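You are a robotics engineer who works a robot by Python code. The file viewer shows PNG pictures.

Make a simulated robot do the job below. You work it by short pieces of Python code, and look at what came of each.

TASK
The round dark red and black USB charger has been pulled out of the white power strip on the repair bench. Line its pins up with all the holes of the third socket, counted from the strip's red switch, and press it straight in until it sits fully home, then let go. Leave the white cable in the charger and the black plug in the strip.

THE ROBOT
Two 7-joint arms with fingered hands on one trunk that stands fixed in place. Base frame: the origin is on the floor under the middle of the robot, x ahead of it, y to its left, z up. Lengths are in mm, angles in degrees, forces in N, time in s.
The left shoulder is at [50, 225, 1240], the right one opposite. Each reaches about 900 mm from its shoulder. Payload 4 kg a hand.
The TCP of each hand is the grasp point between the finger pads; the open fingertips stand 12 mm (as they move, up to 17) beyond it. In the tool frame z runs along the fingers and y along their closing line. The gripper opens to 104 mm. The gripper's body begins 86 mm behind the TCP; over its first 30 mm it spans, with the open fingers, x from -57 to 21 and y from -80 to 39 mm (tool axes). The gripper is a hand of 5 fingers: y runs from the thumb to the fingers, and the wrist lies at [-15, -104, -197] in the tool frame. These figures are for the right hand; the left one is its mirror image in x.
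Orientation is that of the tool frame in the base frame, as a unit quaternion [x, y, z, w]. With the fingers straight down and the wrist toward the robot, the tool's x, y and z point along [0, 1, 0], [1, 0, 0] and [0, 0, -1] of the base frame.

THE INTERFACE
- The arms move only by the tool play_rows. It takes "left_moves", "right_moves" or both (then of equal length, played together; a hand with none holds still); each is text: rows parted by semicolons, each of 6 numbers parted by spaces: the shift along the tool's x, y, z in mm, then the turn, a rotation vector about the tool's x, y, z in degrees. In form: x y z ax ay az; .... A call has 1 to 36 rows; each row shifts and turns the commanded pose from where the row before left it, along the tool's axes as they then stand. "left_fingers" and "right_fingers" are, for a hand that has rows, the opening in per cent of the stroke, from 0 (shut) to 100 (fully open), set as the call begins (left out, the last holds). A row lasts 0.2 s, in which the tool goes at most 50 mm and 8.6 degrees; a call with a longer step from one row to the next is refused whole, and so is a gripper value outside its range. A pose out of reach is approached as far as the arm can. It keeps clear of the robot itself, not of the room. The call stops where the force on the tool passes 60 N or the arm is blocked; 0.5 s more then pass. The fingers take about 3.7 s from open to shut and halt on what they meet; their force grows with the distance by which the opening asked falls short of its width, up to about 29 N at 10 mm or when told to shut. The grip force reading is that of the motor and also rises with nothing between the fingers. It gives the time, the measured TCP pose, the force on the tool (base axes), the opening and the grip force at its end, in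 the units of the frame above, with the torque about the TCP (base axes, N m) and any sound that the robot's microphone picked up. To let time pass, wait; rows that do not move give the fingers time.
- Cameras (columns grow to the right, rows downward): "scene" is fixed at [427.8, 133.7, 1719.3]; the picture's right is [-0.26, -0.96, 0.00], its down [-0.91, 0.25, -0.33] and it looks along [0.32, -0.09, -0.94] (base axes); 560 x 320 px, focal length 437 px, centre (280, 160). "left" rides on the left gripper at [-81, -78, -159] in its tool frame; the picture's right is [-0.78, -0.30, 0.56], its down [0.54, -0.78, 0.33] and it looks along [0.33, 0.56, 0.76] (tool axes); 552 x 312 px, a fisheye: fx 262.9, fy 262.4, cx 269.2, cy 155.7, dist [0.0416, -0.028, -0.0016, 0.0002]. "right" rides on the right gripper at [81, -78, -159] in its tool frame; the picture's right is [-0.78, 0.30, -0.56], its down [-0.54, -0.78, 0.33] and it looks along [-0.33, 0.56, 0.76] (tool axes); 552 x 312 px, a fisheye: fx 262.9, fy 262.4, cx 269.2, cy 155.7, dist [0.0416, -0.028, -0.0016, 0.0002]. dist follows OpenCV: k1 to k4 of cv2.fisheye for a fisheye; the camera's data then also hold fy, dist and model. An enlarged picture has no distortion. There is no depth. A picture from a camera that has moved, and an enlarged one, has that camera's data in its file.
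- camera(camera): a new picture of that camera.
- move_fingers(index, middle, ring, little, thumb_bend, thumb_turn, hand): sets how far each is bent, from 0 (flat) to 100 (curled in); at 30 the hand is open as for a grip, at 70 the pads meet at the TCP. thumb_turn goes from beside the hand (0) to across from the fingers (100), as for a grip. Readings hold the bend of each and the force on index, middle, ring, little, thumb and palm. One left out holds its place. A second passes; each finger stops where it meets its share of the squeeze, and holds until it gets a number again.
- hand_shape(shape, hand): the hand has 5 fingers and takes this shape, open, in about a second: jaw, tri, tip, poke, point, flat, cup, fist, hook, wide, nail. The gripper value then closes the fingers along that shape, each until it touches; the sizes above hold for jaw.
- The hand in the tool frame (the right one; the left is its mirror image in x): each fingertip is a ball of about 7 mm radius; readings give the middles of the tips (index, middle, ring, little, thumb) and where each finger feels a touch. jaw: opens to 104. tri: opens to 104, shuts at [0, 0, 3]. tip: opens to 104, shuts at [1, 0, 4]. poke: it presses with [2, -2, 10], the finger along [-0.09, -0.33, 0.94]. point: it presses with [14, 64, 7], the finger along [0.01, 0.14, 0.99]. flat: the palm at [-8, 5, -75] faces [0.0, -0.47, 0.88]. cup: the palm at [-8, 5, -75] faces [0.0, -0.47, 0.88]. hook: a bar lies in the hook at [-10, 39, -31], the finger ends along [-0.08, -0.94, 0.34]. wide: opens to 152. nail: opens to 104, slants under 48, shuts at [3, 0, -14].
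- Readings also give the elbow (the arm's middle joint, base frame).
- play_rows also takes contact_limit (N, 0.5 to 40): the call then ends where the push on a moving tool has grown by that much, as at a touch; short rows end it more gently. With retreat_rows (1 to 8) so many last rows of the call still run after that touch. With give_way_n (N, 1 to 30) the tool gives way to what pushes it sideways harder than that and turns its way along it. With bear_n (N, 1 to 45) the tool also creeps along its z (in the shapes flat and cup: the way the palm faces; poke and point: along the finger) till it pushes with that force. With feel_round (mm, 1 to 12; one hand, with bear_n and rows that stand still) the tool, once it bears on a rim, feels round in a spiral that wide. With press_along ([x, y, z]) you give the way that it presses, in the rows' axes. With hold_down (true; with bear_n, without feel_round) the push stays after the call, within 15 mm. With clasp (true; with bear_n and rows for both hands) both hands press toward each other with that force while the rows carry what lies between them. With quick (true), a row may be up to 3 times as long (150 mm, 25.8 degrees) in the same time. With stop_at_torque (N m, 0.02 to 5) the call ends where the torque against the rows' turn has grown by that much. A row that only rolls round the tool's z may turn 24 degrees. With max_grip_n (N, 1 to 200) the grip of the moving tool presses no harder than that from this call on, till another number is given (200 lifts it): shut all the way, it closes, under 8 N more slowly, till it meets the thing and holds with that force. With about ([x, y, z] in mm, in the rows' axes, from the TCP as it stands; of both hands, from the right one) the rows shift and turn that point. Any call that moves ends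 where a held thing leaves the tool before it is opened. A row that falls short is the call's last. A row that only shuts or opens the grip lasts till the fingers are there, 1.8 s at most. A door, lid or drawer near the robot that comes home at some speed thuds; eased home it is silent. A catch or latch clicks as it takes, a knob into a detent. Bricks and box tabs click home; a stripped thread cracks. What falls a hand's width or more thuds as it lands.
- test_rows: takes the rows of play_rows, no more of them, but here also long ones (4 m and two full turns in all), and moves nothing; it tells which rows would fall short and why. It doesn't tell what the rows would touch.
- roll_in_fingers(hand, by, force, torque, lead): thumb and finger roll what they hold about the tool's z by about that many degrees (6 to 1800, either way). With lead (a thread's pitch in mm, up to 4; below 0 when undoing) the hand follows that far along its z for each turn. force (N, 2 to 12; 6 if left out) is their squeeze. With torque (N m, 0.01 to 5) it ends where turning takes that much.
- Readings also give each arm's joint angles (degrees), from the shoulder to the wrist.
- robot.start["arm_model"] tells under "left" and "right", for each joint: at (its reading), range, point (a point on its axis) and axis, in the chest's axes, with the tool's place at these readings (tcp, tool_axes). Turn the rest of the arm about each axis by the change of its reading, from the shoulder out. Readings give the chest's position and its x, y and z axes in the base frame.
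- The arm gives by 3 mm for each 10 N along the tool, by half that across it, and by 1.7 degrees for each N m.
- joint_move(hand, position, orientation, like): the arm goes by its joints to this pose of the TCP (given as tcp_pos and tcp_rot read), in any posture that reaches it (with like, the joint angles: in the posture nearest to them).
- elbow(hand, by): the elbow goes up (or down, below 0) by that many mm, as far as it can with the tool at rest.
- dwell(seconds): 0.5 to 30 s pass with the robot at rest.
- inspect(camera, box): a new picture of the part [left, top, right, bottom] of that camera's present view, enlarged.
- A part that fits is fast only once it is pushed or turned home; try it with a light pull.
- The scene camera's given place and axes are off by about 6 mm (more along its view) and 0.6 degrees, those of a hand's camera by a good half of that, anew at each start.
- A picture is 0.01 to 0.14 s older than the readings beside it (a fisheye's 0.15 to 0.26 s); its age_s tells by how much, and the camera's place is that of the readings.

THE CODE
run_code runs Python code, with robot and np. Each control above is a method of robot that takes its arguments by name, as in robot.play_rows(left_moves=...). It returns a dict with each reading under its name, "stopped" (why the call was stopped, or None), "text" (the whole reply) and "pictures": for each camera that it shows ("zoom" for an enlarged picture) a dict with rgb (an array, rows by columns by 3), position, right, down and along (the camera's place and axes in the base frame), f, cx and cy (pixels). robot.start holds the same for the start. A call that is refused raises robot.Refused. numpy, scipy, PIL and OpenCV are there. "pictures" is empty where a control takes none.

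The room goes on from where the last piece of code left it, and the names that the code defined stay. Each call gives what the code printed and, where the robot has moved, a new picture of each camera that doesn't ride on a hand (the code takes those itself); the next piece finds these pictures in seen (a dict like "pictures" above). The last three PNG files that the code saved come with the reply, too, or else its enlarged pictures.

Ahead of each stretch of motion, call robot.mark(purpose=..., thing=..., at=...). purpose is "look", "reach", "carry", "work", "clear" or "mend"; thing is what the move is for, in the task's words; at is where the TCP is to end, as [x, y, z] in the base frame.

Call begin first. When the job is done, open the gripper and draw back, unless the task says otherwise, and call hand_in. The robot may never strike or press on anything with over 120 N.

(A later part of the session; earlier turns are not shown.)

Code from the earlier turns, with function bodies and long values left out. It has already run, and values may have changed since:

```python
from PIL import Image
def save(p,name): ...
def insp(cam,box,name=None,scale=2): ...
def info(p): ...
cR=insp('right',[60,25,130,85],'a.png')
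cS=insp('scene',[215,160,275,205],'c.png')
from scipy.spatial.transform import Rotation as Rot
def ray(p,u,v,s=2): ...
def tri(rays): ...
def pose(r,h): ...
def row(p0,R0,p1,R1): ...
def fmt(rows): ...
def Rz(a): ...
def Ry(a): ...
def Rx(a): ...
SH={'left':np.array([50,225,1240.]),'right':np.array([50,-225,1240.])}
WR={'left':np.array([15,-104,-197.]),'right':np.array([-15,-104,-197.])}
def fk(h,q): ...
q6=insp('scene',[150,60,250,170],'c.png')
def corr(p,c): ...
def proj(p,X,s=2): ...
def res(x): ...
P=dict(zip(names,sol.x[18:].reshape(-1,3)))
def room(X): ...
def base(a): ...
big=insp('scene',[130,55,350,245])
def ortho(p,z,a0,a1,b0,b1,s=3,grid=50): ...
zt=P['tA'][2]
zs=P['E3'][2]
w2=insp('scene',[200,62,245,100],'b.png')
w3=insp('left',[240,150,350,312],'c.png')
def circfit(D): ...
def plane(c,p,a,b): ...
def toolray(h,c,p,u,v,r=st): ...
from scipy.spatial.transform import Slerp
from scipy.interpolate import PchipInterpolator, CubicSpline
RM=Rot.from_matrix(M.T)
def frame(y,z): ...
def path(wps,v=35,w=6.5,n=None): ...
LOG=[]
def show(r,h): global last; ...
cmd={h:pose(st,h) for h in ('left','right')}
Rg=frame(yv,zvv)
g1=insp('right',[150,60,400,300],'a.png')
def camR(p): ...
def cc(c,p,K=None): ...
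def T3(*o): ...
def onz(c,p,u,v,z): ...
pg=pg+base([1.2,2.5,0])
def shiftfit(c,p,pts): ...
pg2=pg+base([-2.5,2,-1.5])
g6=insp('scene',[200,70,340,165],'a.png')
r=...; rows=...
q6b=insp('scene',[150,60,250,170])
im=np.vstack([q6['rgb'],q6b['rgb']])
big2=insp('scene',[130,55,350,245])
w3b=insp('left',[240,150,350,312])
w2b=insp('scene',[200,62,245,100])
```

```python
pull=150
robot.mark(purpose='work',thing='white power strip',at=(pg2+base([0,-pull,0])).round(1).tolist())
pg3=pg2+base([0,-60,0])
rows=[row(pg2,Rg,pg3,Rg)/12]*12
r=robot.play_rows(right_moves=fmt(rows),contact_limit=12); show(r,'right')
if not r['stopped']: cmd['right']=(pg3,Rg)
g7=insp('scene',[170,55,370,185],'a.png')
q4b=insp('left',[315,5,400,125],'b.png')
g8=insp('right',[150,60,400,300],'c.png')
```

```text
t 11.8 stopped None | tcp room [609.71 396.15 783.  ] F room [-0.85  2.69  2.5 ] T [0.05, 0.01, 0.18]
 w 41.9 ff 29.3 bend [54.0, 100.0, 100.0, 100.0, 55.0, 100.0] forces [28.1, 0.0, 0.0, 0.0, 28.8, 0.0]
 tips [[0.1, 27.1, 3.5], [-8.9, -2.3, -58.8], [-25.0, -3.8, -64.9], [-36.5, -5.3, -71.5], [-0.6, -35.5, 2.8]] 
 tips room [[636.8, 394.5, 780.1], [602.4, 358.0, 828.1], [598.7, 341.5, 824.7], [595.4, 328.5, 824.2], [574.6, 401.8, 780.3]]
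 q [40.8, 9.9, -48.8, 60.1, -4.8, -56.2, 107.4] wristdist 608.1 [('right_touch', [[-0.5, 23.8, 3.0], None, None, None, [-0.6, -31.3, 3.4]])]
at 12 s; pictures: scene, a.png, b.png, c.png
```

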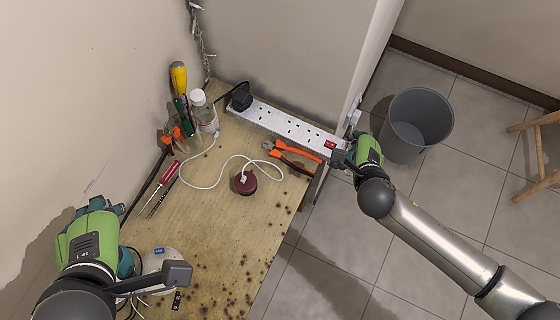

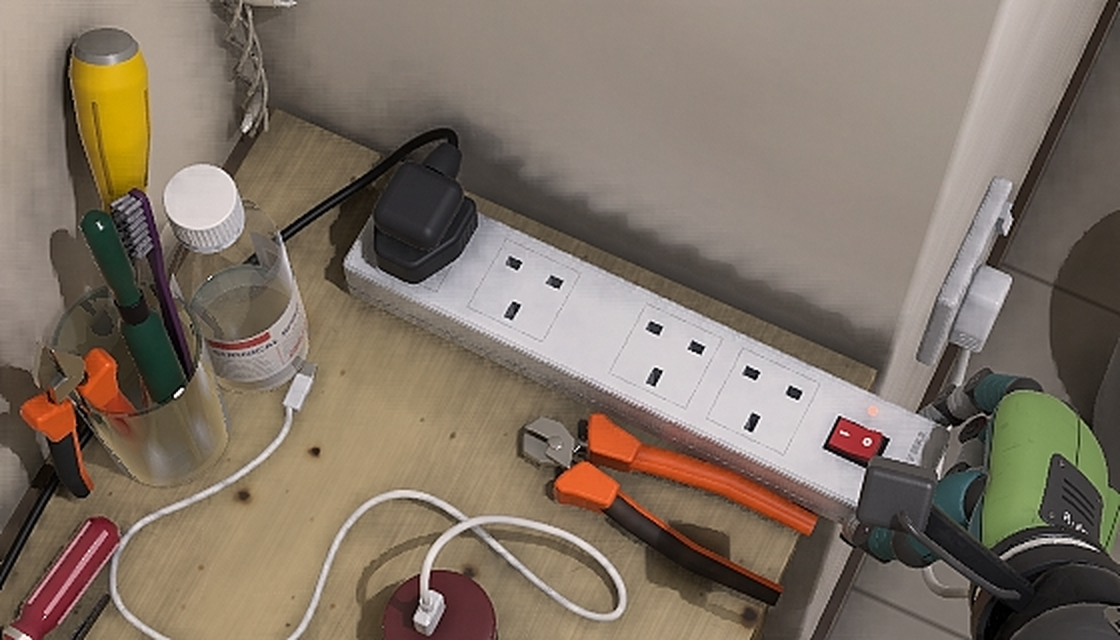

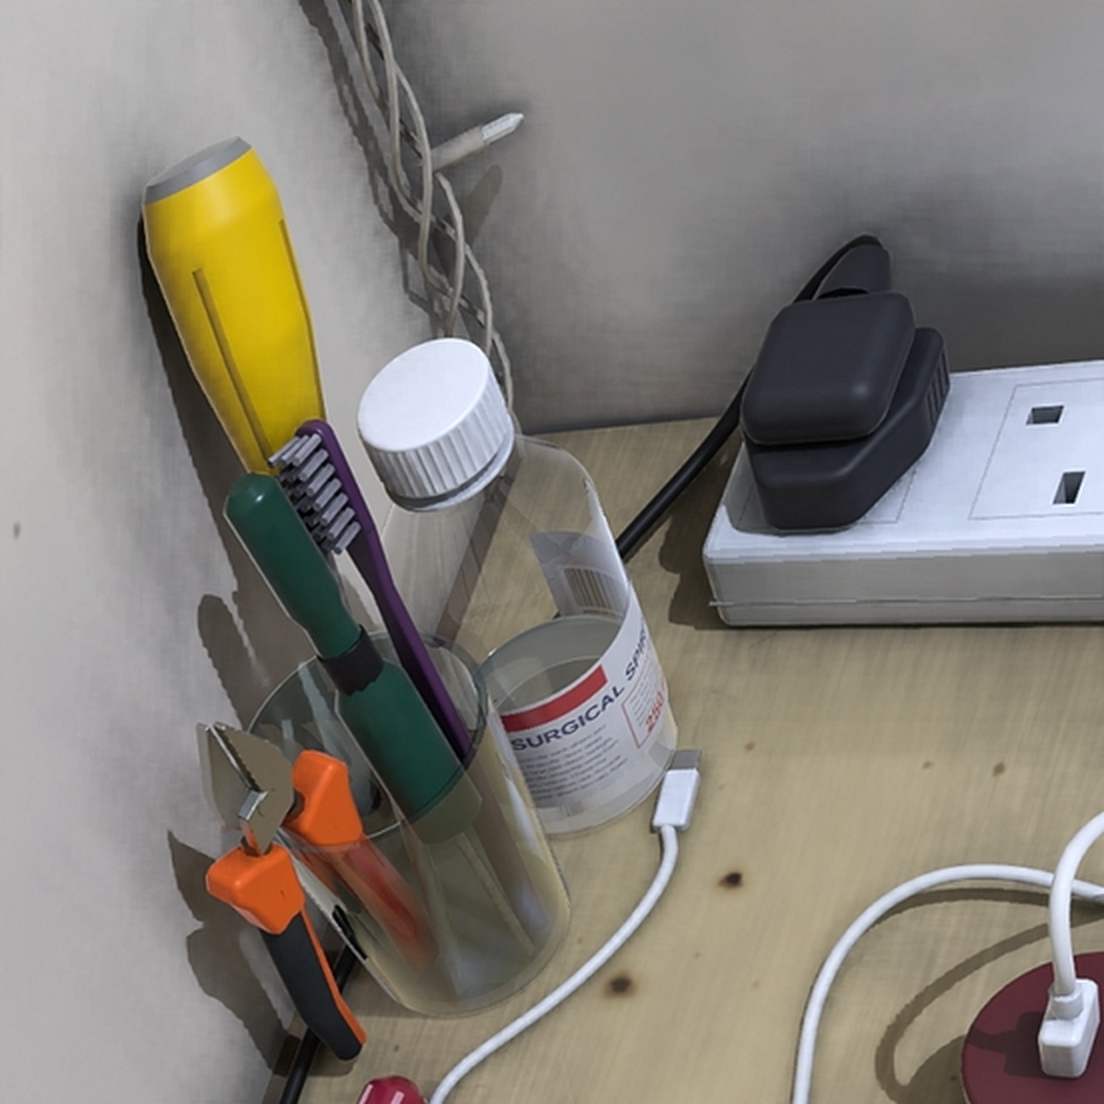

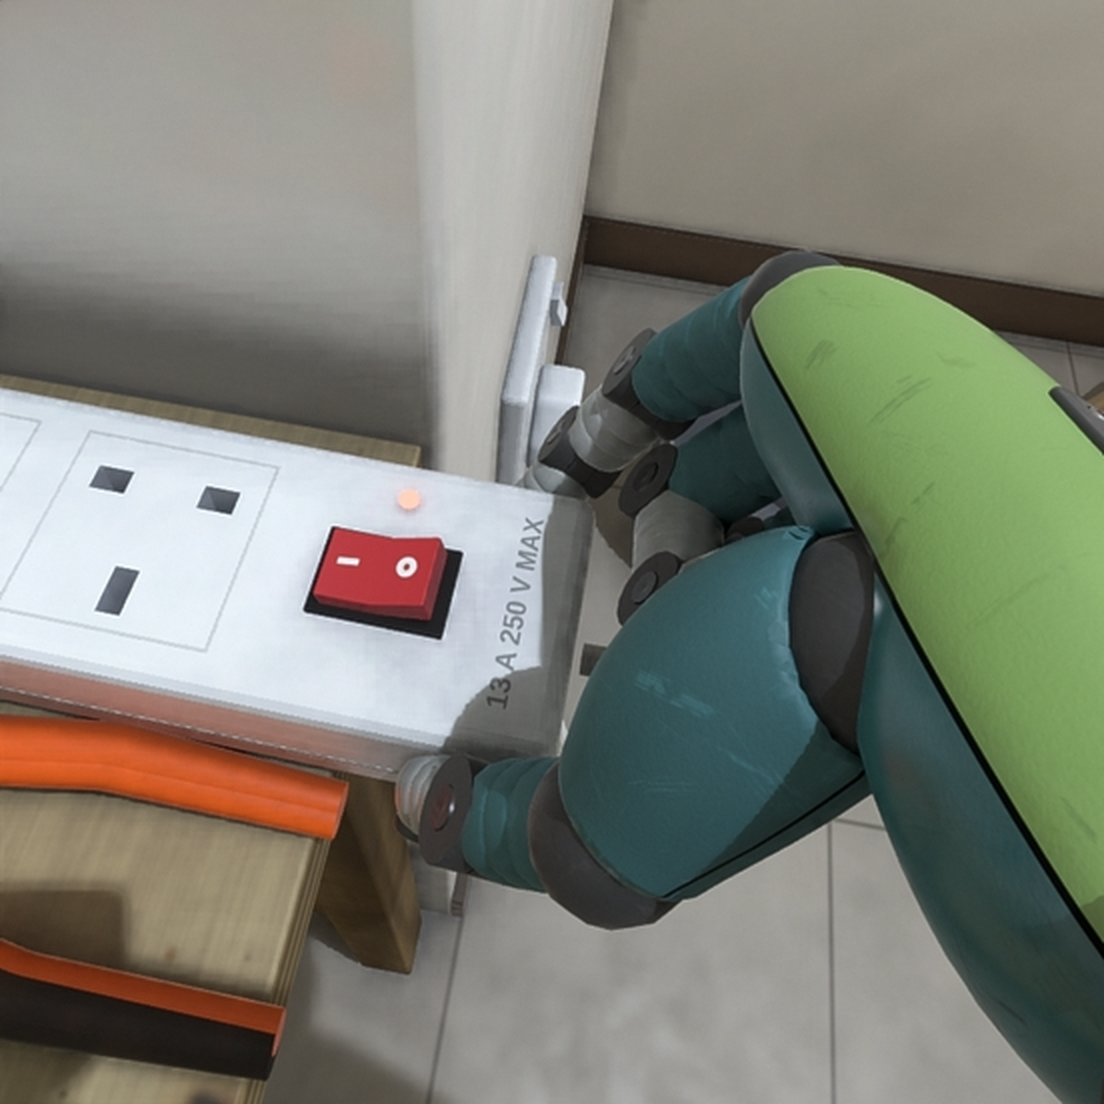

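```python
big3=insp('scene',[130,55,370,245])
Image.fromarray(ortho(cc('S',big3),zt+3,300,700,380,800,2.6)).save('a.png')
w3c=insp('left',[240,150,350,312])
Image.fromarray(np.hstack([w3['rgb'],w3c['rgb']])).save('b.png')
g9=insp('right',[0,60,230,290],'c.png')
print('cap',T3(('L',q4b,425,393),('S',g7,200,196)))
print('rivet',onz('S',g7,560,447,P['rivet'][2]),room(P['rivet']))
for k,uv in {'E3':(512,310),'L3':(513,262),'R3':(554,282),'E1':(751,422),'L1':(750,372),'R1':(794,392)}.items(): print(k,onz('S',g7,*uv,zs),room(P[k]))
```

```text
cap (array([546.07, 706.61, 904.95]), array([0.4, 0.4]))
rivet [554.93 545.44 769.84] [553.98 570.73 769.84]
E3 [600.6  592.48 789.56] [600.9  649.8  789.56]
L3 [623.1  603.1  789.56] [623.04 660.73 789.6 ]
R3 [622.18 580.99 789.56] [623.08 638.72 789.58]
E1 [597.84 467.61 789.56] [600.89 524.69 789.58]
L1 [620.45 478.33 789.56] [623.12 535.76 789.58]
R1 [620.16 455.72 789.56] [623.01 513.62 789.59]
at 12 s; pictures: a.png, b.png, c.png
```

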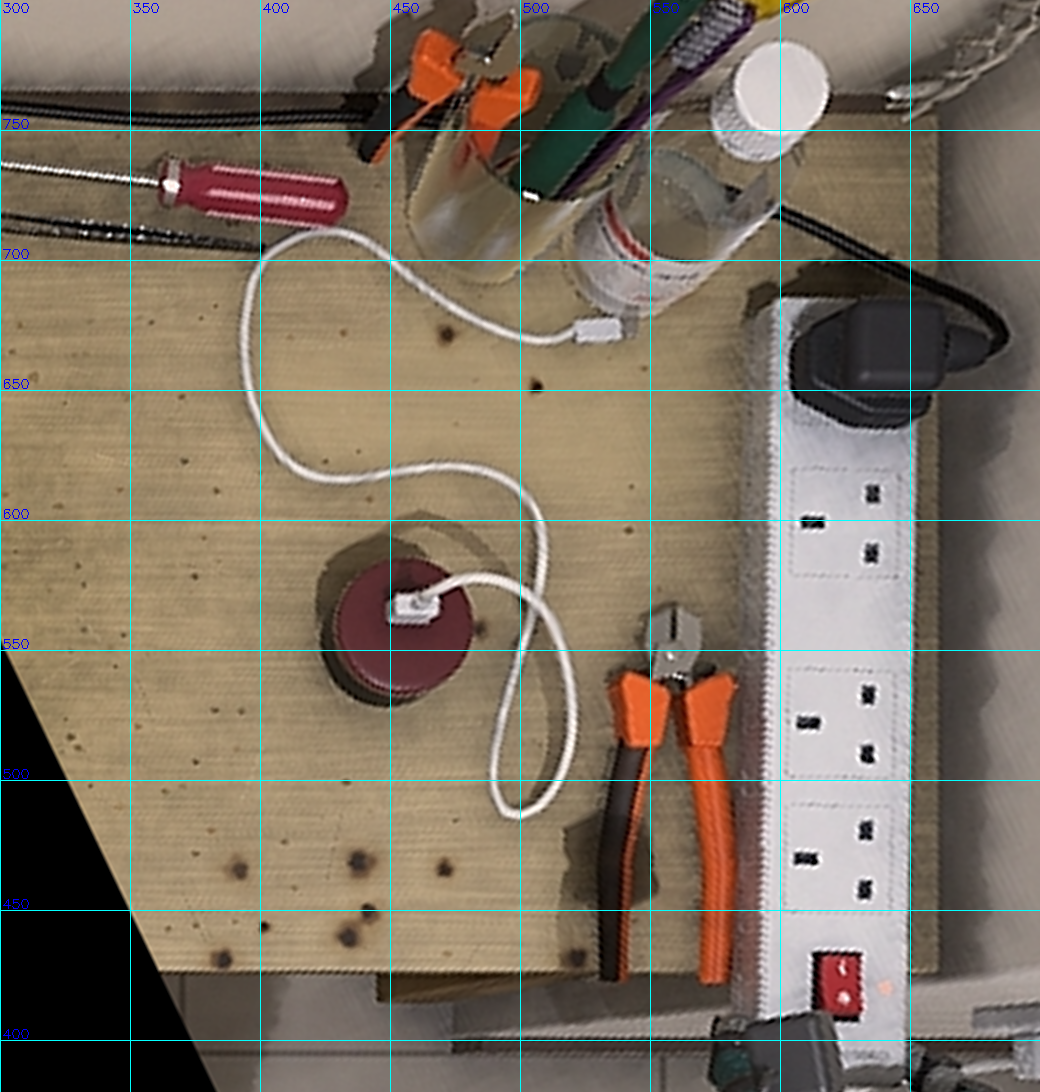

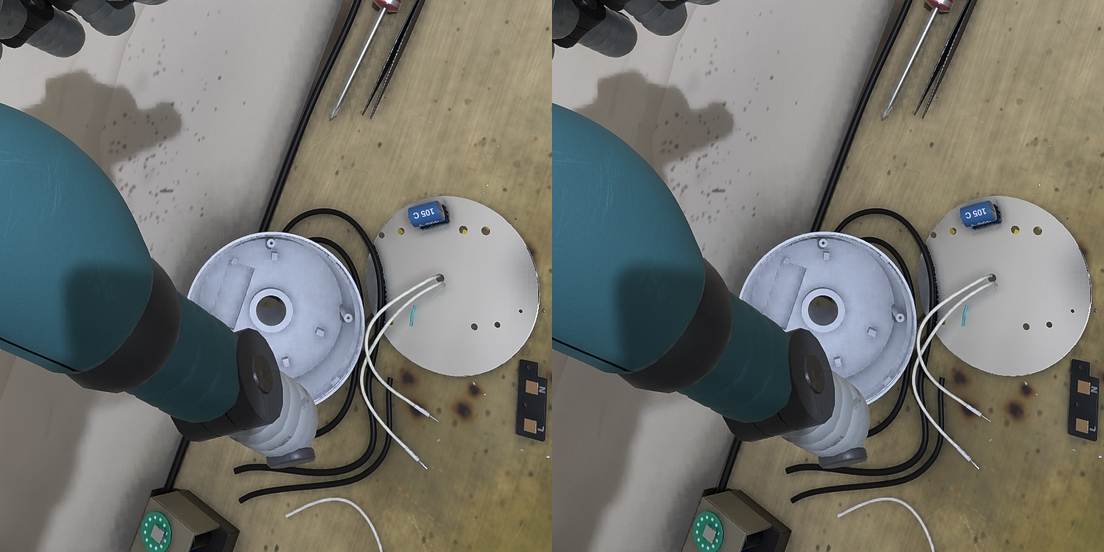

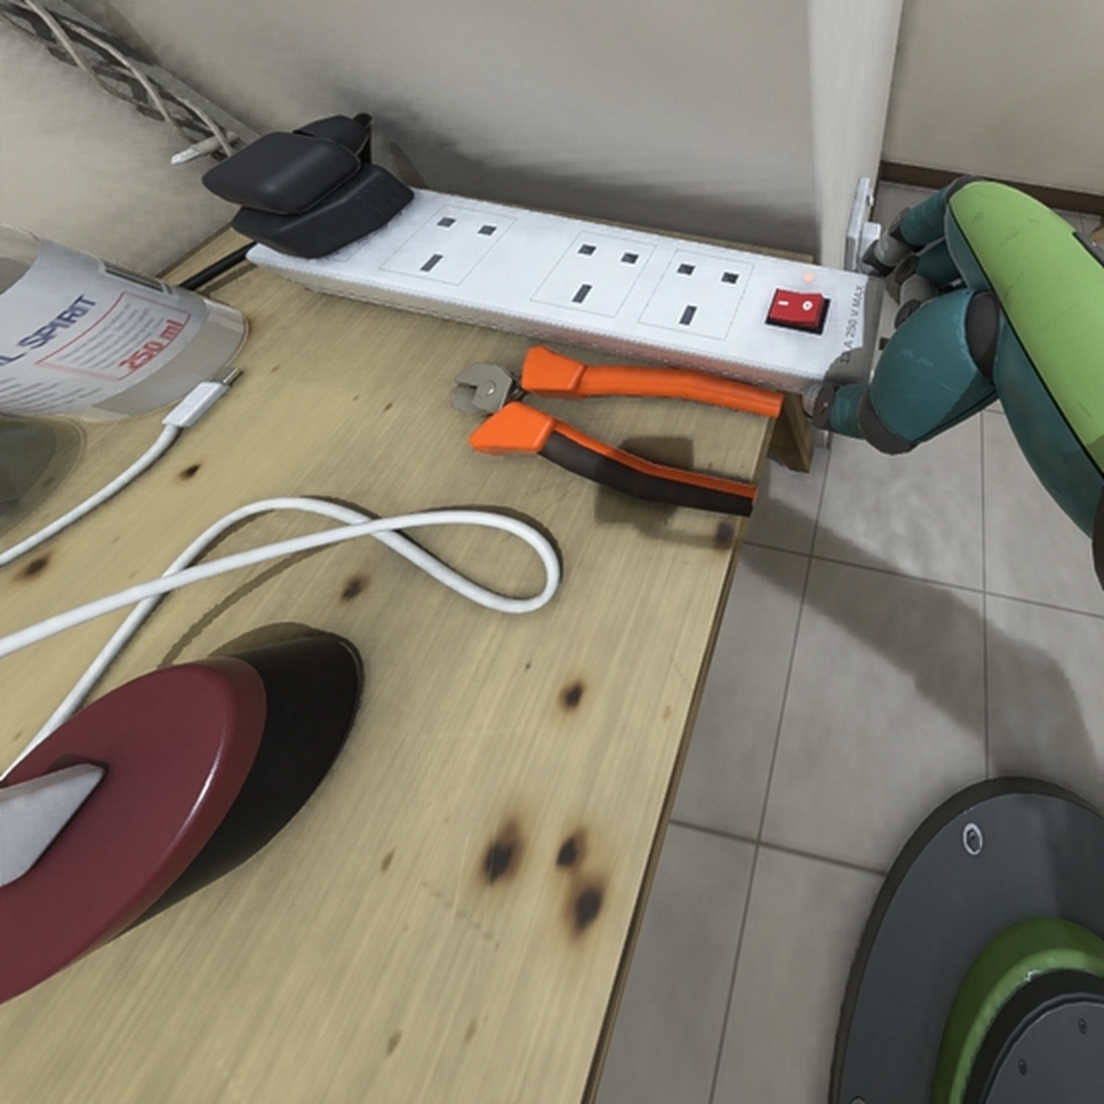

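```python
Rg2=Rz(1.0)*Rg
pg4=pg3+base([4.5,-8,0.5]); pg5=pg3+base([4.5,-45,0.7])
rows,_,_=path([cmd['right'],(pg4,Rg2),(pg5,Rg2)],v=5,n=11)
r=robot.play_rows(right_moves=fmt(rows),contact_limit=7); show(r,'right')
if not r['stopped']: cmd['right']=(pg5,Rg2)
g7=insp('scene',[170,55,370,185],'a.png')
q4b=insp('left',[315,5,400,125],'b.png')
big3=insp('scene',[130,55,370,245])
Image.fromarray(ortho(cc('S',big3),zt+3,300,700,330,800,2.4)).save('c.png')
```

```text
t 14.4 stopped None | tcp room [612.74 352.57 782.6 ] F room [-0.82  3.11  1.2 ] T [0.07, 0.01, 0.34]
 w 42.1 ff 28.7 bend [54.0, 100.0, 100.0, 100.0, 55.0, 100.0] forces [28.2, 0.0, 0.1, 0.0, 28.6, 0.0]
 tips [[-0.6, 28.5, 4.2], [-8.9, -2.3, -58.8], [-25.0, -3.8, -64.9], [-36.5, -5.3, -71.5], [-1.8, -35.9, 3.2]] 
 tips room [[641.2, 351.2, 778.6], [606.5, 314.1, 827.6], [603.1, 297.5, 824.2], [600.2, 284.5, 823.6], [577.1, 356.7, 779.2]]
 q [36.0, 16.8, -47.2, 70.3, -2.5, -57.0, 105.0] wristdist 579.3 [('right_touch', [[0.7, 23.6, 2.8], None, None, None, [-0.1, -30.6, 2.8]])]
at 14 s; pictures: scene, a.png, b.png, c.png
```

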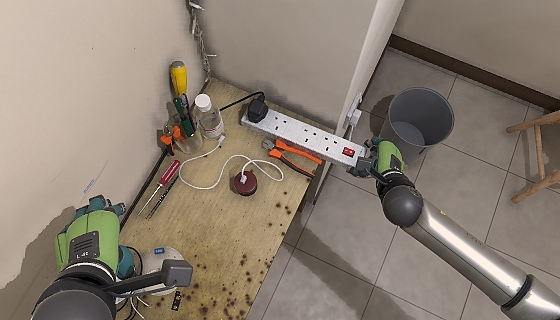

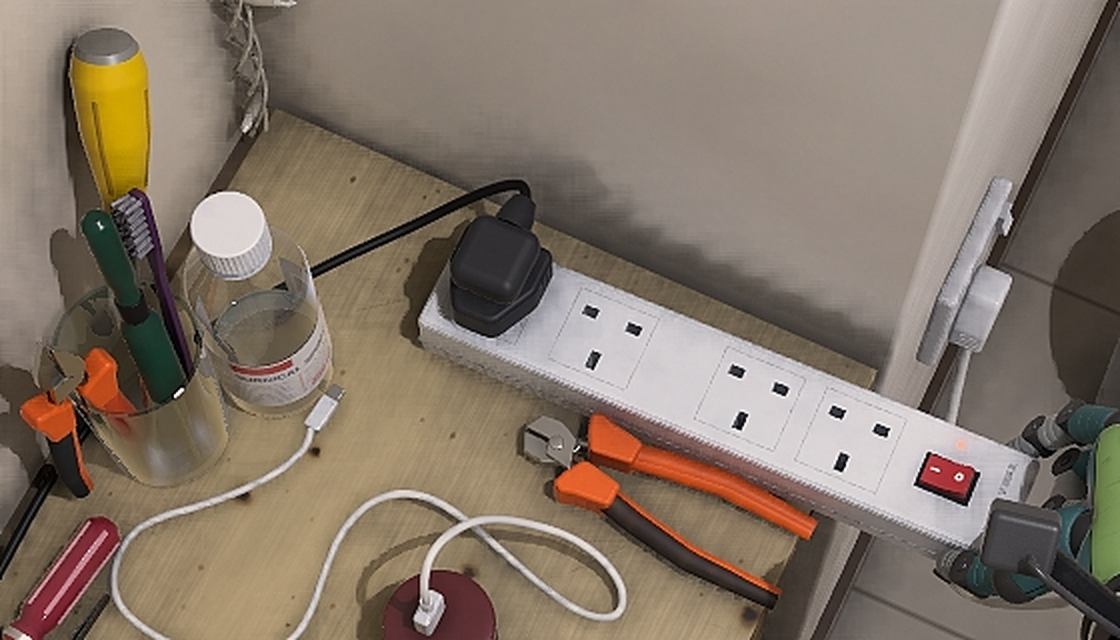

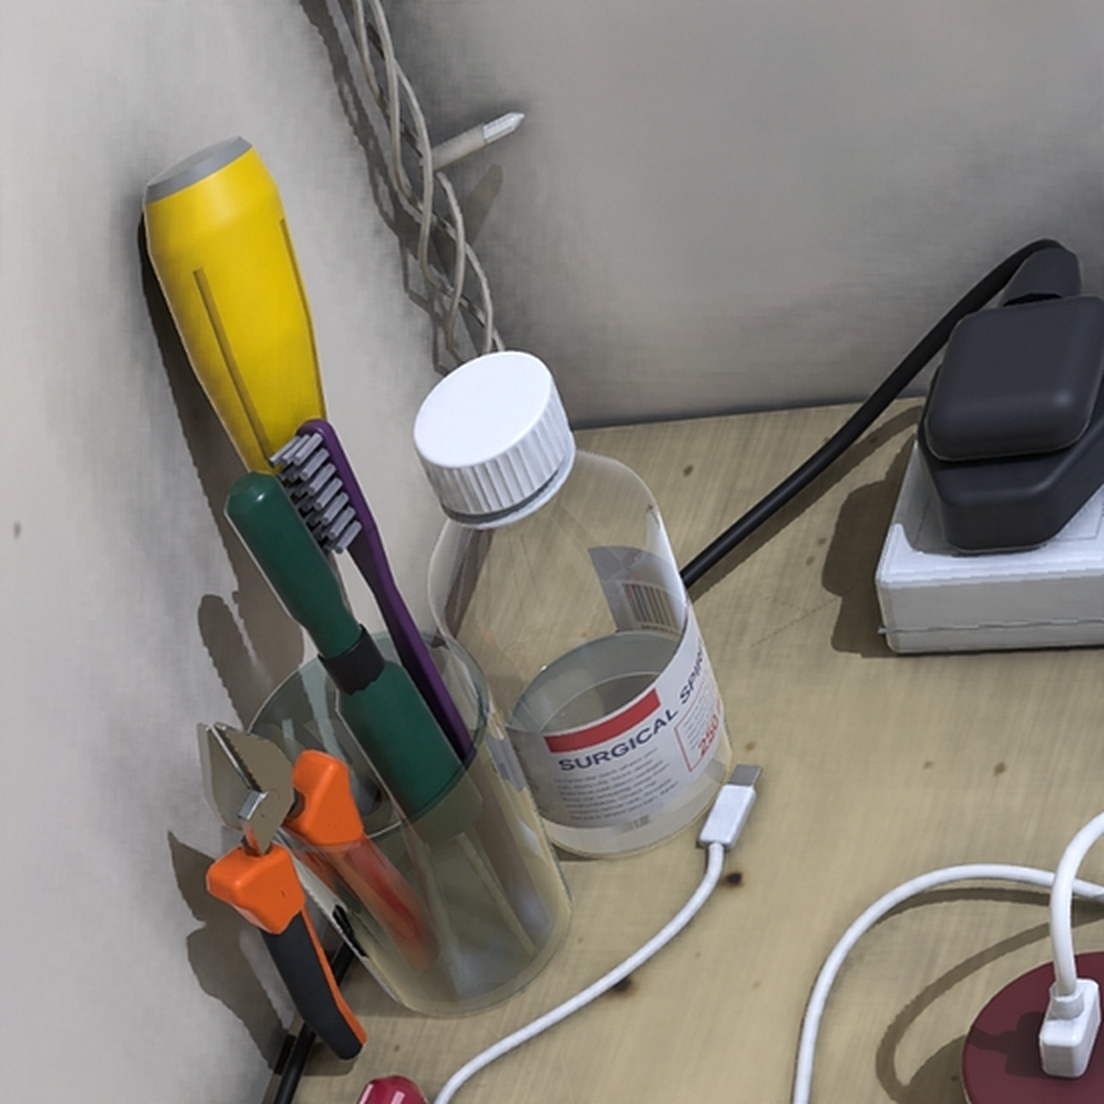

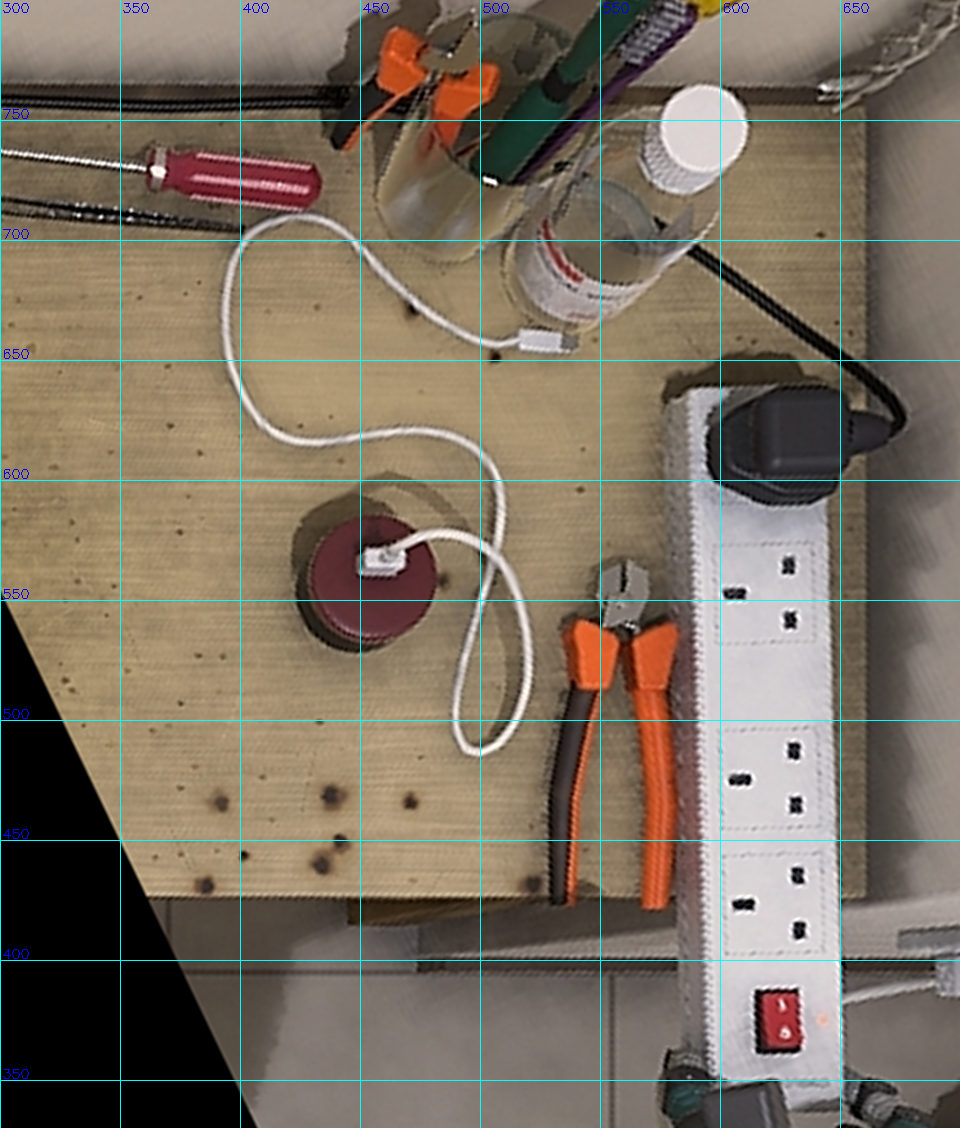

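```python
print('cap',T3(('L',q4b,485,408),('S',g7,228,225)))
print('rivet',onz('S',g7,561,447,P['rivet'][2]))
sS3=insp('scene',[240,85,320,145],'a.png')
sR3=insp('right',[15,95,125,190],'b.png')
sL3=insp('left',[395,20,475,80],'c.png')
r1=LOG[1]
def toolx(p,u,v,x,r=r1):
    o,d=ray(cc('R',p),u,v); p0,R0=pose(r,'right'); o=R0.inv().apply(o-p0); d=R0.inv().apply(d); return o+d*(x-o[0])/d[0]
print('itip',toolx(g1,546,464,0.5),'iDIP',toolx(g1,567,399,11),'iPIP',toolx(g1,630,345,15),'iMCP',toolx(g1,800,310,10))
print('mPIP',toolx(g1,657,452,0),'mDIP',toolx(g1,620,567,-1),'rPIP',toolx(g1,742,517,-17))
print('thumb tip',toolx(g1,418,818,0),'IP',toolx(g1,432,838,10),'MCP',toolx(g1,590,830,2),'CMC',toolx(g1,830,640,5))
```

```text
cap (array([538.84, 689.13, 906.19]), array([0.32, 0.32]))
rivet [555.14 545.02 769.84]
itip [ 0.5  38.88  8.89] iDIP [ 11.    40.75 -11.76] iPIP [ 15.    38.78 -37.26] iMCP [ 10.    29.17 -74.59]
mPIP [  0.    26.   -32.29] mDIP [ -1.     2.66 -29.05] rPIP [-17.    19.72 -38.84]
thumb tip [  0.   -40.09  11.46] IP [ 10.   -47.95 -16.  ] MCP [  2.   -44.2  -43.71] CMC [  5.   -24.96 -83.82]
at 14 s; pictures: a.png, b.png, c.png
```

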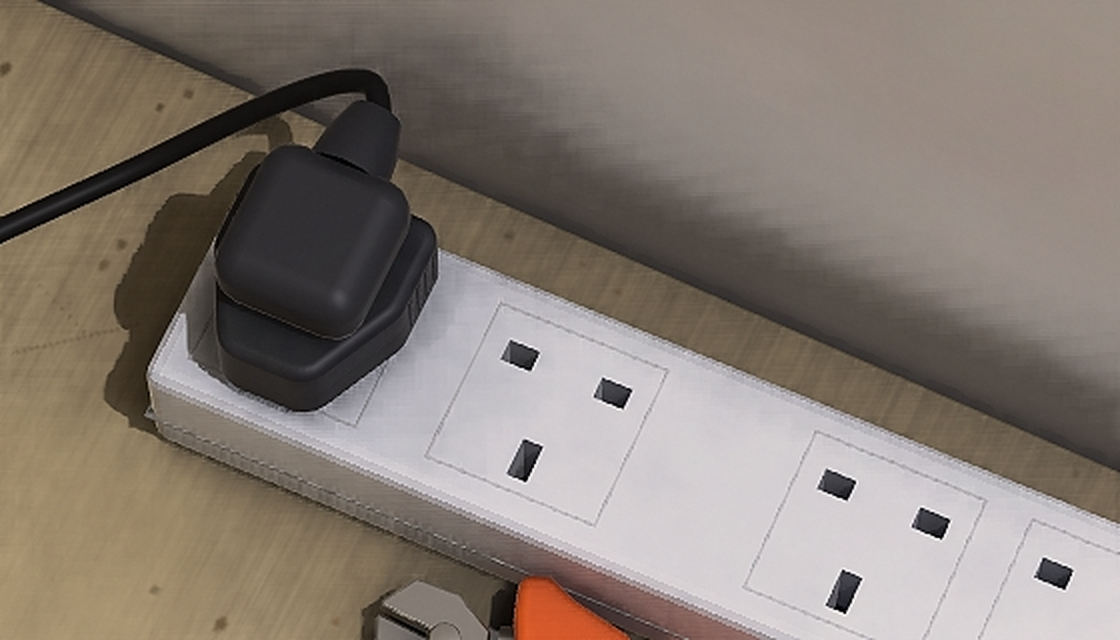

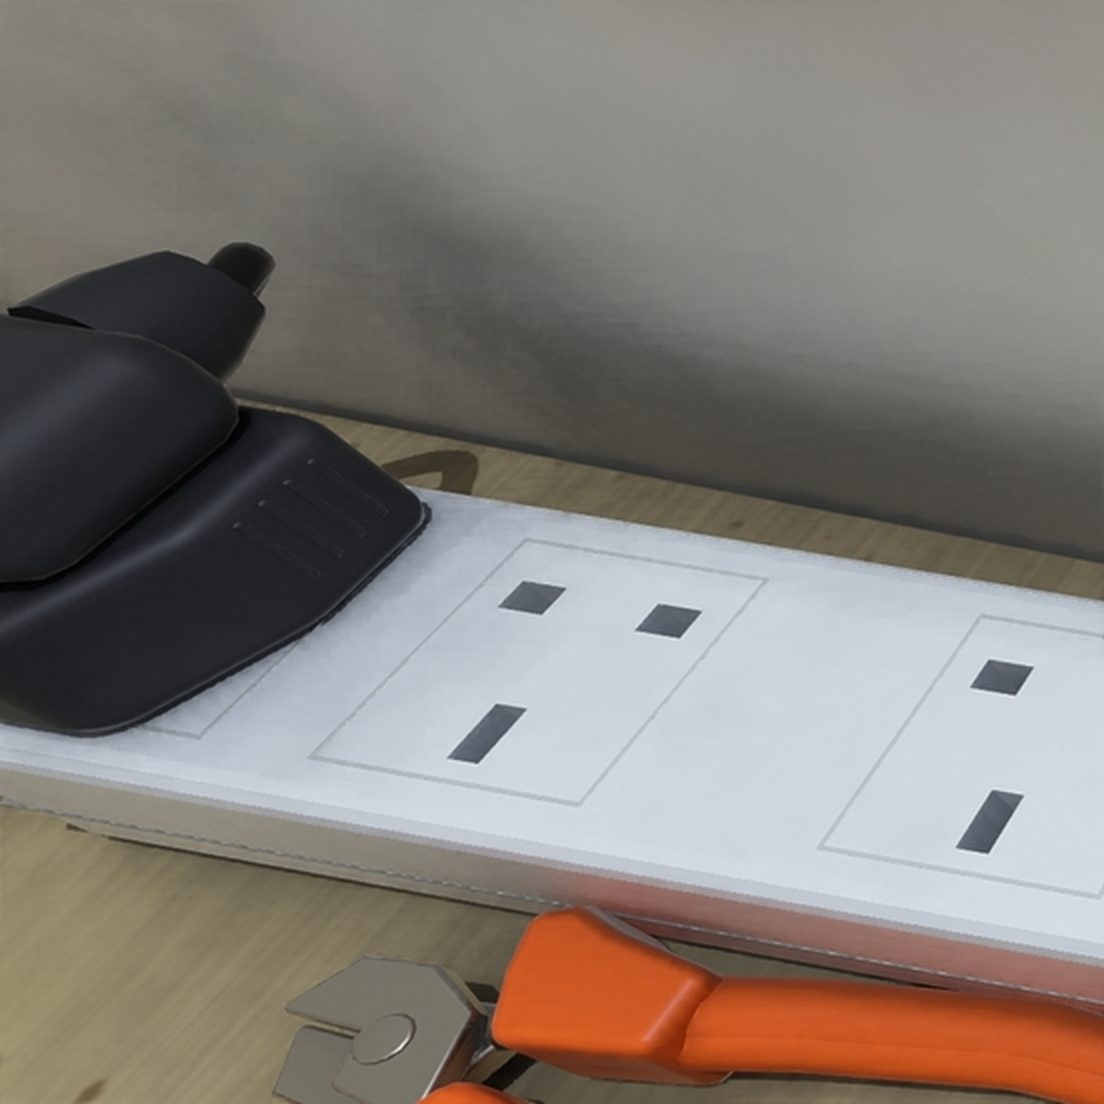

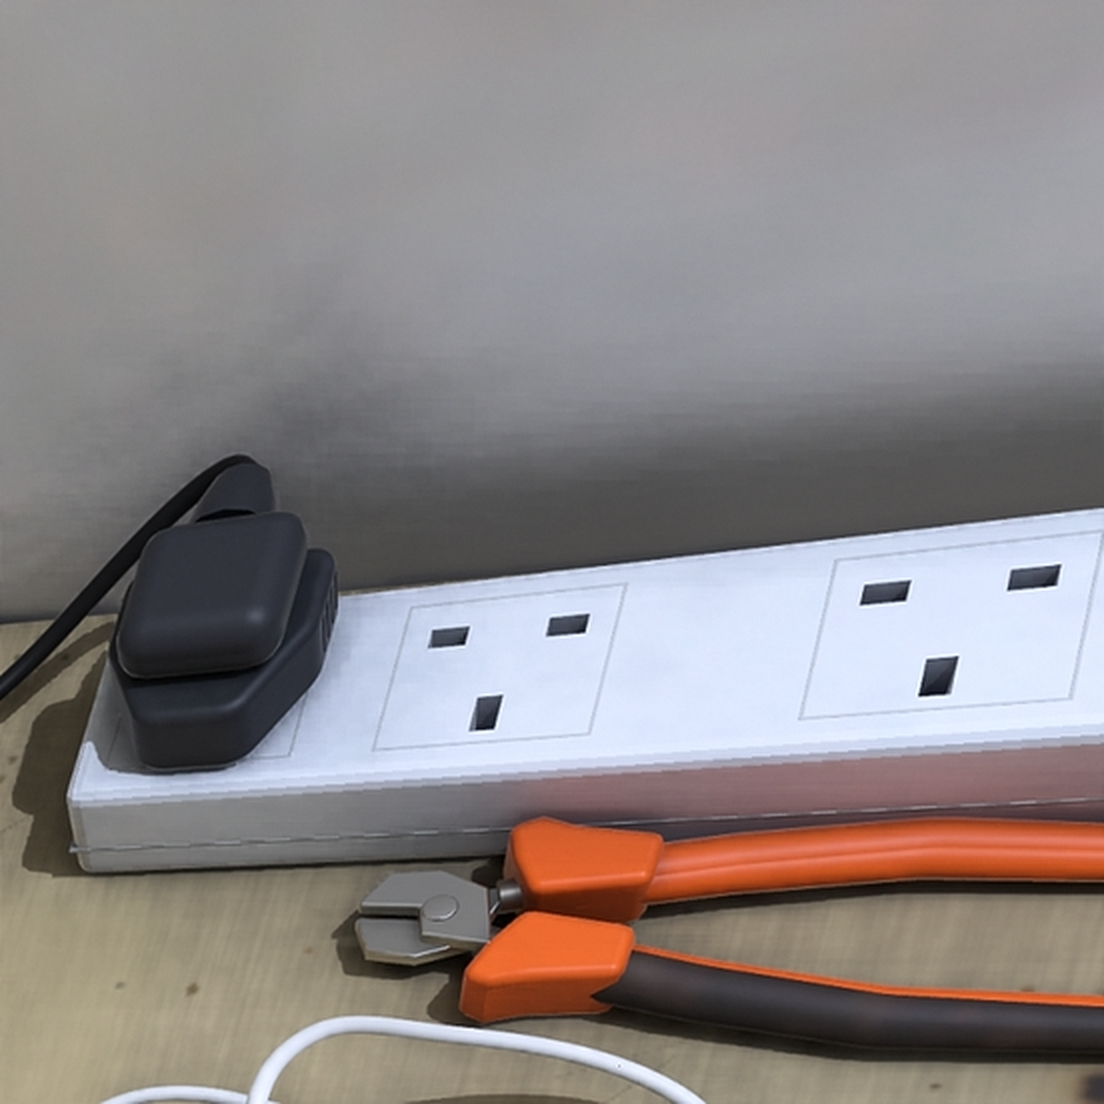

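```python
H={}
for k,(s_,r_,l_) in {'E3':((524,460),(487,733),(486,713)),'L3':((520,355),(532,597),(448,637)),'R3':((613,393),(668,621),(567,624)),'E2':((843,591),(989,821),(938,676)),'L2':((836,484),(1002,677),(885,592))}.items():
    H[k],e=T3(('S',sS3,*s_),('L',sL3,*l_)); print(k,H[k],e,onz('R',sR3,*r_,zs))
sock=(H['E3']+(H['L3']+H['R3'])/2)/2; dd=H['E3']+H['L3']-H['E2']-H['L2']; syaw=np.degrees(np.arctan2(-dd[0],dd[1])); print(sock,syaw,dd)
SL=room(SH['left'])
def Rroom(az,yt,roll):
    # y at azimuth az, raised by yt; roll tips z from down toward the right of y (index side up for the left hand)
    az,yt,roll=np.radians([az,yt,roll])
    y=np.array([np.cos(az)*np.cos(yt),np.sin(az)*np.cos(yt),np.sin(yt)]); x0=np.array([-np.sin(az),np.cos(az),0]); z0=np.cross(x0,y)
    z=np.cos(roll)*z0-np.sin(roll)*x0
    return Rot.from_matrix(np.array([np.cross(y,z),y,z]).T)
for off in (0,12,22):
  for yt in (0,8,15,20):
    out=[]
    for roll in (0,15,30,45):
        best=min((np.linalg.norm(sock+[0,0,24]+Rroom(az,yt,roll).apply(WR['left']-[0,off,3.5])-SL),az) for az in range(0,100,2))
        out.append('%d: %.0f@%d'%(roll,*best))
    print(off,yt,out)
```

```text
E3 [594.23 547.53 789.16] [0.26 0.26] [593.38 552.5  789.56]
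L3 [616.2  559.18 789.09] [0.41 0.41] [615.61 564.34 789.56]
R3 [616.72 537.09 789.47] [0.47 0.47] [616.1  542.01 789.56]
E2 [596.58 472.93 789.01] [0.3 0.3] [595.55 476.95 789.56]
L2 [618.39 484.52 789.18] [0.33 0.33] [617.74 488.56 789.56]
[605.35 547.83 789.22] 1.7429850316867221 [ -4.54 149.26   0.06]
0 0 ['0: 723@34', '15: 710@58', '30: 690@74', '45: 676@82']
0 8 ['0: 704@32', '15: 695@52', '30: 681@68', '45: 674@78']
0 15 ['0: 690@32', '15: 684@50', '30: 676@64', '45: 674@74']
0 20 ['0: 683@30', '15: 679@48', '30: 674@62', '45: 675@72']
12 0 ['0: 712@34', '15: 700@56', '30: 682@70', '45: 669@78']
12 8 ['0: 693@32', '15: 685@50', '30: 674@66', '45: 668@74']
12 15 ['0: 681@30', '15: 676@48', '30: 669@62', '45: 668@72']
12 20 ['0: 674@30', '15: 671@46', '30: 668@60', '45: 670@70']
22 0 ['0: 703@32', '15: 692@54', '30: 675@68', '45: 664@76']
22 8 ['0: 684@32', '15: 677@50', '30: 667@64', '45: 663@72']
22 15 ['0: 673@30', '15: 669@46', '30: 663@60', '45: 664@70']
22 20 ['0: 667@30', '15: 665@46', '30: 663@58', '45: 666@68']
at 14 s; pictures: none, as the robot has not moved
```

```python
ptsS=[(527,240),(524,190),(535,125),(570,70),(620,32),(680,12),(750,10),(830,22),(920,52),(1000,95),(1060,150),(1097,230),(1075,282),(1020,288),(950,257),(850,187),(750,105),(690,48)]
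ptsR=np.array([(605,425),(601,380),(620,335),(660,313),(710,315),(770,342),(830,392),(890,460),(945,530),(990,590),(1030,665),(1070,750),(1100,830),(1115,920),(1085,1020),(1030,1046),(980,1020),(962,950),(968,850),(985,750),(992,650),(985,590)],float)
tt=np.linspace(0,len(ptsR)-1,900); dR=CubicSpline(np.arange(len(ptsR)),ptsR)(tt)
j0=0; cable=[]
for u,v in ptsS[:12]:
    c=[(T3(('S',cS,u,v),('R',cR,*dR[j])),j) for j in range(j0,min(j0+120,900),2)]
    (X,e),j=min(c,key=lambda t:t[0][1][0]); j0=j; cable.append(X); print(X,e[0].round(2),j)
```

```text
[447.42 556.83 826.88] 0.02 20
[450.88 557.92 840.89] 0.03 88
[459.36 560.08 845.39] 0.02 154
[470.25 560.1  841.64] 0.06 220
[482.7  559.06 827.08] 0.05 288
[493.93 555.46 811.03] 0.03 350
[501.94 547.89 800.19] 0.0 408
[515.   541.48 767.08] 0.1 488
[509.38 522.19 792.39] 0.08 488
[514.35 510.68 772.03] 0.04 550
[511.06 498.46 768.73] 0.11 576
[503.64 488.24 761.61] 0.01 612
at 14 s; pictures: none, as the robot has not moved
```

```python
def lerp(y,ys,Ps): return np.array([np.polyval(np.polyfit(ys,np.array(Ps)[:,k],min(2,len(ys)-1)),y) for k in range(3)])
def handmodel(yf,yth,shape='tri'):
    # left hand capsules in the tool frame
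    xi,xm=(-8,9) if shape=='tri' else (0,10)
    it=lerp(yf,[58,39,7],[[xi,58,3.4],[xi,39,4.1],[xi,7,4]]); iD=lerp(yf,[58,39,7],[[xi,57,-15],[xi,42,-13],[xi,16,-11]]); iP=lerp(yf,[58,39,7],[[xi*.6-4,50,-40],[xi*.6-4,42,-37],[xi*.6-4,28,-33]]); iM=np.array([-11,27,-75])
    caps={'i3':(it,iD,7.5),'i2':(iD,iP,8.5),'i1':(iP,iM,9.5)}
    if shape=='tri':
        mt=np.array([xm,yf,4]); mD=lerp(yf,[59,7],[[10,65,-19],[10,25,-12]]); mP=lerp(yf,[59,7],[[10,62,-49],[10,42,-37]])
    else: mt,mD,mP=np.array([9,-4,-47]),np.array([10,3,-29]),np.array([10,26,-32])
    caps.update({'m3':(mt,mD,7.5),'m2':(mD,mP,8.5),'m1':(mP,np.array([10,27,-78]),9.5),
      'r2':(np.array([26,-2,-36]),np.array([27,20,-39]),9),'r1':(np.array([27,20,-39]),np.array([30,20,-80]),9.5),
      'l2':(np.array([38,-5,-45]),np.array([42,12,-48]),8.5),'l1':(np.array([42,12,-48]),np.array([47,10,-85]),11)})
    tt_=np.array([0,yth,3]); tI=lerp(yth,[-40.7,-8],[[0,-48,-17],[0,-22,-13]]); tM=lerp(yth,[-40.7,-8],[[-2,-44,-45],[-2,-32,-42]])
    caps.update({'t3':(tt_,tI,8),'t2':(tI,tM,10.5),'t1':(tM,np.array([-5,-28,-85]),16),'palm':(np.array([-8,10,-88]),np.array([42,5,-90]),14)})
    return caps
def sd_box(p,c,h,r):
    q=np.abs(p-c)-(np.array(h)-r); return np.linalg.norm(np.maximum(q,0),axis=-1)+np.minimum(q.max(-1),0)-r
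def sd_cyl(p,R,z0,z1,r):
    q=np.stack([np.linalg.norm(p[:,:2],axis=1)-(R-r),np.abs(p[:,2]-(z0+z1)/2)-((z1-z0)/2-r)],-1); return np.linalg.norm(np.maximum(q,0),axis=-1)+np.minimum(q.max(-1),0)-r
cabrel=np.array([[447.6,557,795],[447.6,557,812],[447.6,557,821]]+[list(c) for c in cable[:7]]+[[511,525,780],[514,510,770]])-[448.2,553.3,755.3]
cabrel=np.concatenate([np.linspace(cabrel[i],cabrel[i+1],6) for i in range(len(cabrel)-1)])
def evalgrip(shape,off,hgt,az,yt,roll):
    R=Rroom(az,yt,roll); half=(31.5 if shape=='tri' else 32)/np.cos(np.radians(yt))
    caps=handmodel(off+half,off-32/np.cos(np.radians(yt)),shape); g=np.array([0,off,3.5])
    out={'plug':(99,''),'body':(99,''),'cable':(99,''),'floor':(99,''),'wall':(99,'')}
    for k,(a,b,r_) in caps.items():
        p=R.apply(np.linspace(a,b,8)-g)+[0,0,hgt]
        d={'plug':min(sd_box(p,[8,58.5,10],[14,23,10],3).min(),sd_box(p,[0,58,18],[19,17.5,18.5],5).min())-r_,
           'body':99 if k in (('i3','t3','m3') if shape=='tri' else ('i3','t3')) else sd_cyl(p,25.5,0,39.5,3).min()-r_,
           'cable':np.linalg.norm(p[:,None]-cabrel[None],axis=-1).min()-r_-2,'floor':p[:,2].min()-r_,'wall':58-p[:,0].max()-r_}
        for kk in d:
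            if d[kk]<out[kk][0]: out[kk]=(round(float(d[kk]),1),k)
    w=np.linalg.norm(sock+[0,0,hgt]+R.apply(WR['left']-g)-SL)
    return round(float(w),1),out
for cfg in [('tri',22,24,64,8,30),('tri',22,24,55,8,30),('tri',22,23,52,10,30),('tri',22,25,58,5,38),('tri',22,25,54,5,38),('tri',24,26,58,3,42),('tri',18,25,60,5,42),('tri',24,23,48,12,25),
            ('tip',22,28,66,5,35),('tip',15,28,66,5,38),('tip',22,27,58,10,28),('tip',12,29,72,3,42)]:
    print(cfg,evalgrip(*cfg))
```

```text
('tri', 22, 24, 64, 8, 30) (667.4, {'plug': (-3.9, 'm3'), 'body': (1.4, 'i2'), 'cable': (7.9, 'i1'), 'floor': (11.9, 't3'), 'wall': (30.7, 'i3')})
('tri', 22, 24, 55, 8, 30) (669.7, {'plug': (-3.2, 'm3'), 'body': (1.4, 'i2'), 'cable': (7.5, 'i1'), 'floor': (11.9, 't3'), 'wall': (27.0, 'i3')})
('tri', 22, 23, 52, 10, 30) (670.0, {'plug': (-2.4, 'm3'), 'body': (1.1, 'i2'), 'cable': (6.6, 'i1'), 'floor': (9.8, 't3'), 'wall': (26.0, 'i3')})
('tri', 22, 25, 58, 5, 38) (669.6, {'plug': (-6.0, 'm3'), 'body': (1.3, 'i2'), 'cable': (14.4, 'i1'), 'floor': (14.3, 'm3'), 'wall': (28.6, 'i3')})
('tri', 22, 25, 54, 5, 38) (673.5, {'plug': (-5.7, 'm3'), 'body': (1.3, 'i2'), 'cable': (14.3, 'i1'), 'floor': (14.3, 'm3'), 'wall': (27.1, 'i3')})
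('tri', 24, 26, 58, 3, 42) (669.9, {'plug': (-7.2, 'm3'), 'body': (1.4, 'i2'), 'cable': (16.0, 'i2'), 'floor': (13.8, 'm3'), 'wall': (28.9, 'i3')})
('tri', 18, 25, 60, 5, 42) (671.4, {'plug': (-7.7, 'm3'), 'body': (1.5, 'i2'), 'cable': (16.9, 'i2'), 'floor': (13.9, 'm3'), 'wall': (29.7, 'i3')})
('tri', 24, 23, 48, 12, 25) (668.8, {'plug': (0.2, 'm3'), 'body': (1.8, 'i2'), 'cable': (1.0, 'i1'), 'floor': (8.6, 't3'), 'wall': (24.5, 'i3')})
('tip', 22, 28, 66, 5, 35) (665.1, {'plug': (3.3, 'i3'), 'body': (1.8, 'i2'), 'cable': (15.1, 'm1'), 'floor': (17.6, 't3'), 'wall': (37.4, 'i3')})
('tip', 15, 28, 66, 5, 38) (668.5, {'plug': (2.7, 'i3'), 'body': (1.4, 'm2'), 'cable': (16.7, 'm2'), 'floor': (17.6, 't3'), 'wall': (37.3, 'i3')})
('tip', 22, 27, 58, 10, 28) (666.0, {'plug': (6.0, 'i3'), 'body': (2.6, 'i2'), 'cable': (8.3, 'i1'), 'floor': (13.8, 't3'), 'wall': (33.5, 'i3')})
('tip', 12, 29, 72, 3, 42) (668.0, {'plug': (1.3, 'i3'), 'body': (1.1, 'm2'), 'cable': (18.0, 'm2'), 'floor': (19.7, 't3'), 'wall': (40.3, 'i3')})
at 14 s; pictures: none, as the robot has not moved
```

```python
for off in (9,15,22): print(evalgrip('tip',off,28,67,6,36))
RL=RM*Rroom(67,6,36)
chg=np.array([448.2,553.3,755.3])
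pk=base(chg+[0,0,28.5])-RL.apply([0,23,3.5])
preL=pk+base([-6,-3,55])
ps_=base(sock+[0,0,28])-RL.apply([0,15,3.5])
rows,pp,RR=path([cmd['left'],(preL+base([-45,0,75]),Slerp([0,1],Rot.concatenate([cmd['left'][1],RL]))(0.85)),(preL,RL)])
print(len(rows),robot.test_rows(left_moves=fmt(rows+[row(preL,RL,pk,RL),row(pk,RL,pk+[0,0,70],RL),row(pk+[0,0,70],RL,ps_+[0,0,35],RL),row(ps_+[0,0,35],RL,ps_-[0,0,6],RL)]))['text'])
robot.mark(purpose='reach',thing='round dark red and black USB charger',at=pk.round(1).tolist())
robot.hand_shape(shape='tip',hand='left')
r=robot.play_rows(left_moves=fmt(rows)); cmd['left']=(preL,RL); show(r,'left')
r=robot.move_fingers(index=25,middle=100,ring=100,little=100,thumb_bend=63,hand='left'); show(r,'left'); rPre=r
k1=insp('left',[190,100,380,290],'a.png')
k2=insp('scene',[170,130,300,240],'b.png')
```

```text
(672.1, {'plug': (2.5, 'i3'), 'body': (1.1, 'm2'), 'cable': (15.5, 'm2'), 'floor': (17.0, 't3'), 'wall': (37.7, 'i3')})
(668.2, {'plug': (2.9, 'i3'), 'body': (1.7, 'm2'), 'cable': (16.0, 'm2'), 'floor': (17.0, 't3'), 'wall': (37.8, 'i3')})
(663.8, {'plug': (3.3, 'i3'), 'body': (1.9, 'i2'), 'cable': (15.5, 'm1'), 'floor': (17.0, 't3'), 'wall': (37.9, 'i3')})
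13 every row is in reach
left fingertips at the last pose, as now bent (base frame): [[856.0, 37.0, 821.0], [852.0, 49.0, 811.0], [847.0, 64.0, 804.0], [833.0, 84.0, 810.0], [750.0, -10.0, 807.0]]
t 18.4 stopped None | tcp room [432.54 527.96 840.1 ] F room [-0.38 -0.32  0.6 ] T [0.0, 0.03, 0.01]
 w 104.1 ff 0.1 bend [30.0, 93.0, 95.0, 96.0, 30.0, 97.0] forces [0.1, 0.1, 0.0, 0.1, 0.1, 0.0]
 tips [[-0.1, 58.3, 2.5], [8.5, -4.0, -46.5], [24.5, -7.5, -55.4], [36.9, -7.1, -62.3], [-0.2, -59.6, 1.7]] 
 tips room [[456.7, 580.9, 844.1], [398.1, 534.7, 872.1], [380.1, 538.8, 869.5], [367.4, 544.8, 867.8], [410.5, 473.0, 832.8]]
 q [33.6, 27.1, -46.7, 84.7, 9.1, -46.0, 87.3] wristdist 529.1 [('right_touch', [[3.8, 25.2, 3.7], None, None, None, [1.7, -31.4, 3.2]])]
t 19.6 stopped None | tcp room [432.33 528.05 840.2 ] F room [-0.11  0.43  0.3 ] T [-0.02, -0.01, 0.02]
 w 69.9 ff 0.1 bend [25.0, 100.0, 100.0, 100.0, 49.0, 98.0] forces [0.0, 0.1, 0.1, 0.1, 0.0, 0.0]
 tips [[-7.6, 65.8, 0.2], [10.6, -6.8, -58.1], [25.4, -8.9, -61.7], [36.1, -8.8, -67.3], [-6.3, -18.5, 3.9]] 
 tips room [[463.6, 585.5, 851.0], [388.7, 534.9, 880.0], [375.2, 539.0, 874.0], [364.3, 543.9, 872.2], [431.9, 508.2, 838.9]]
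 q [33.6, 27.1, -46.6, 84.8, 9.1, -46.1, 87.4] wristdist 529.1 [('right_touch', [[-0.2, 24.9, 3.2], None, None, None, [0.6, -31.1, 3.3]])]
at 20 s; pictures: scene, a.png, b.png
```

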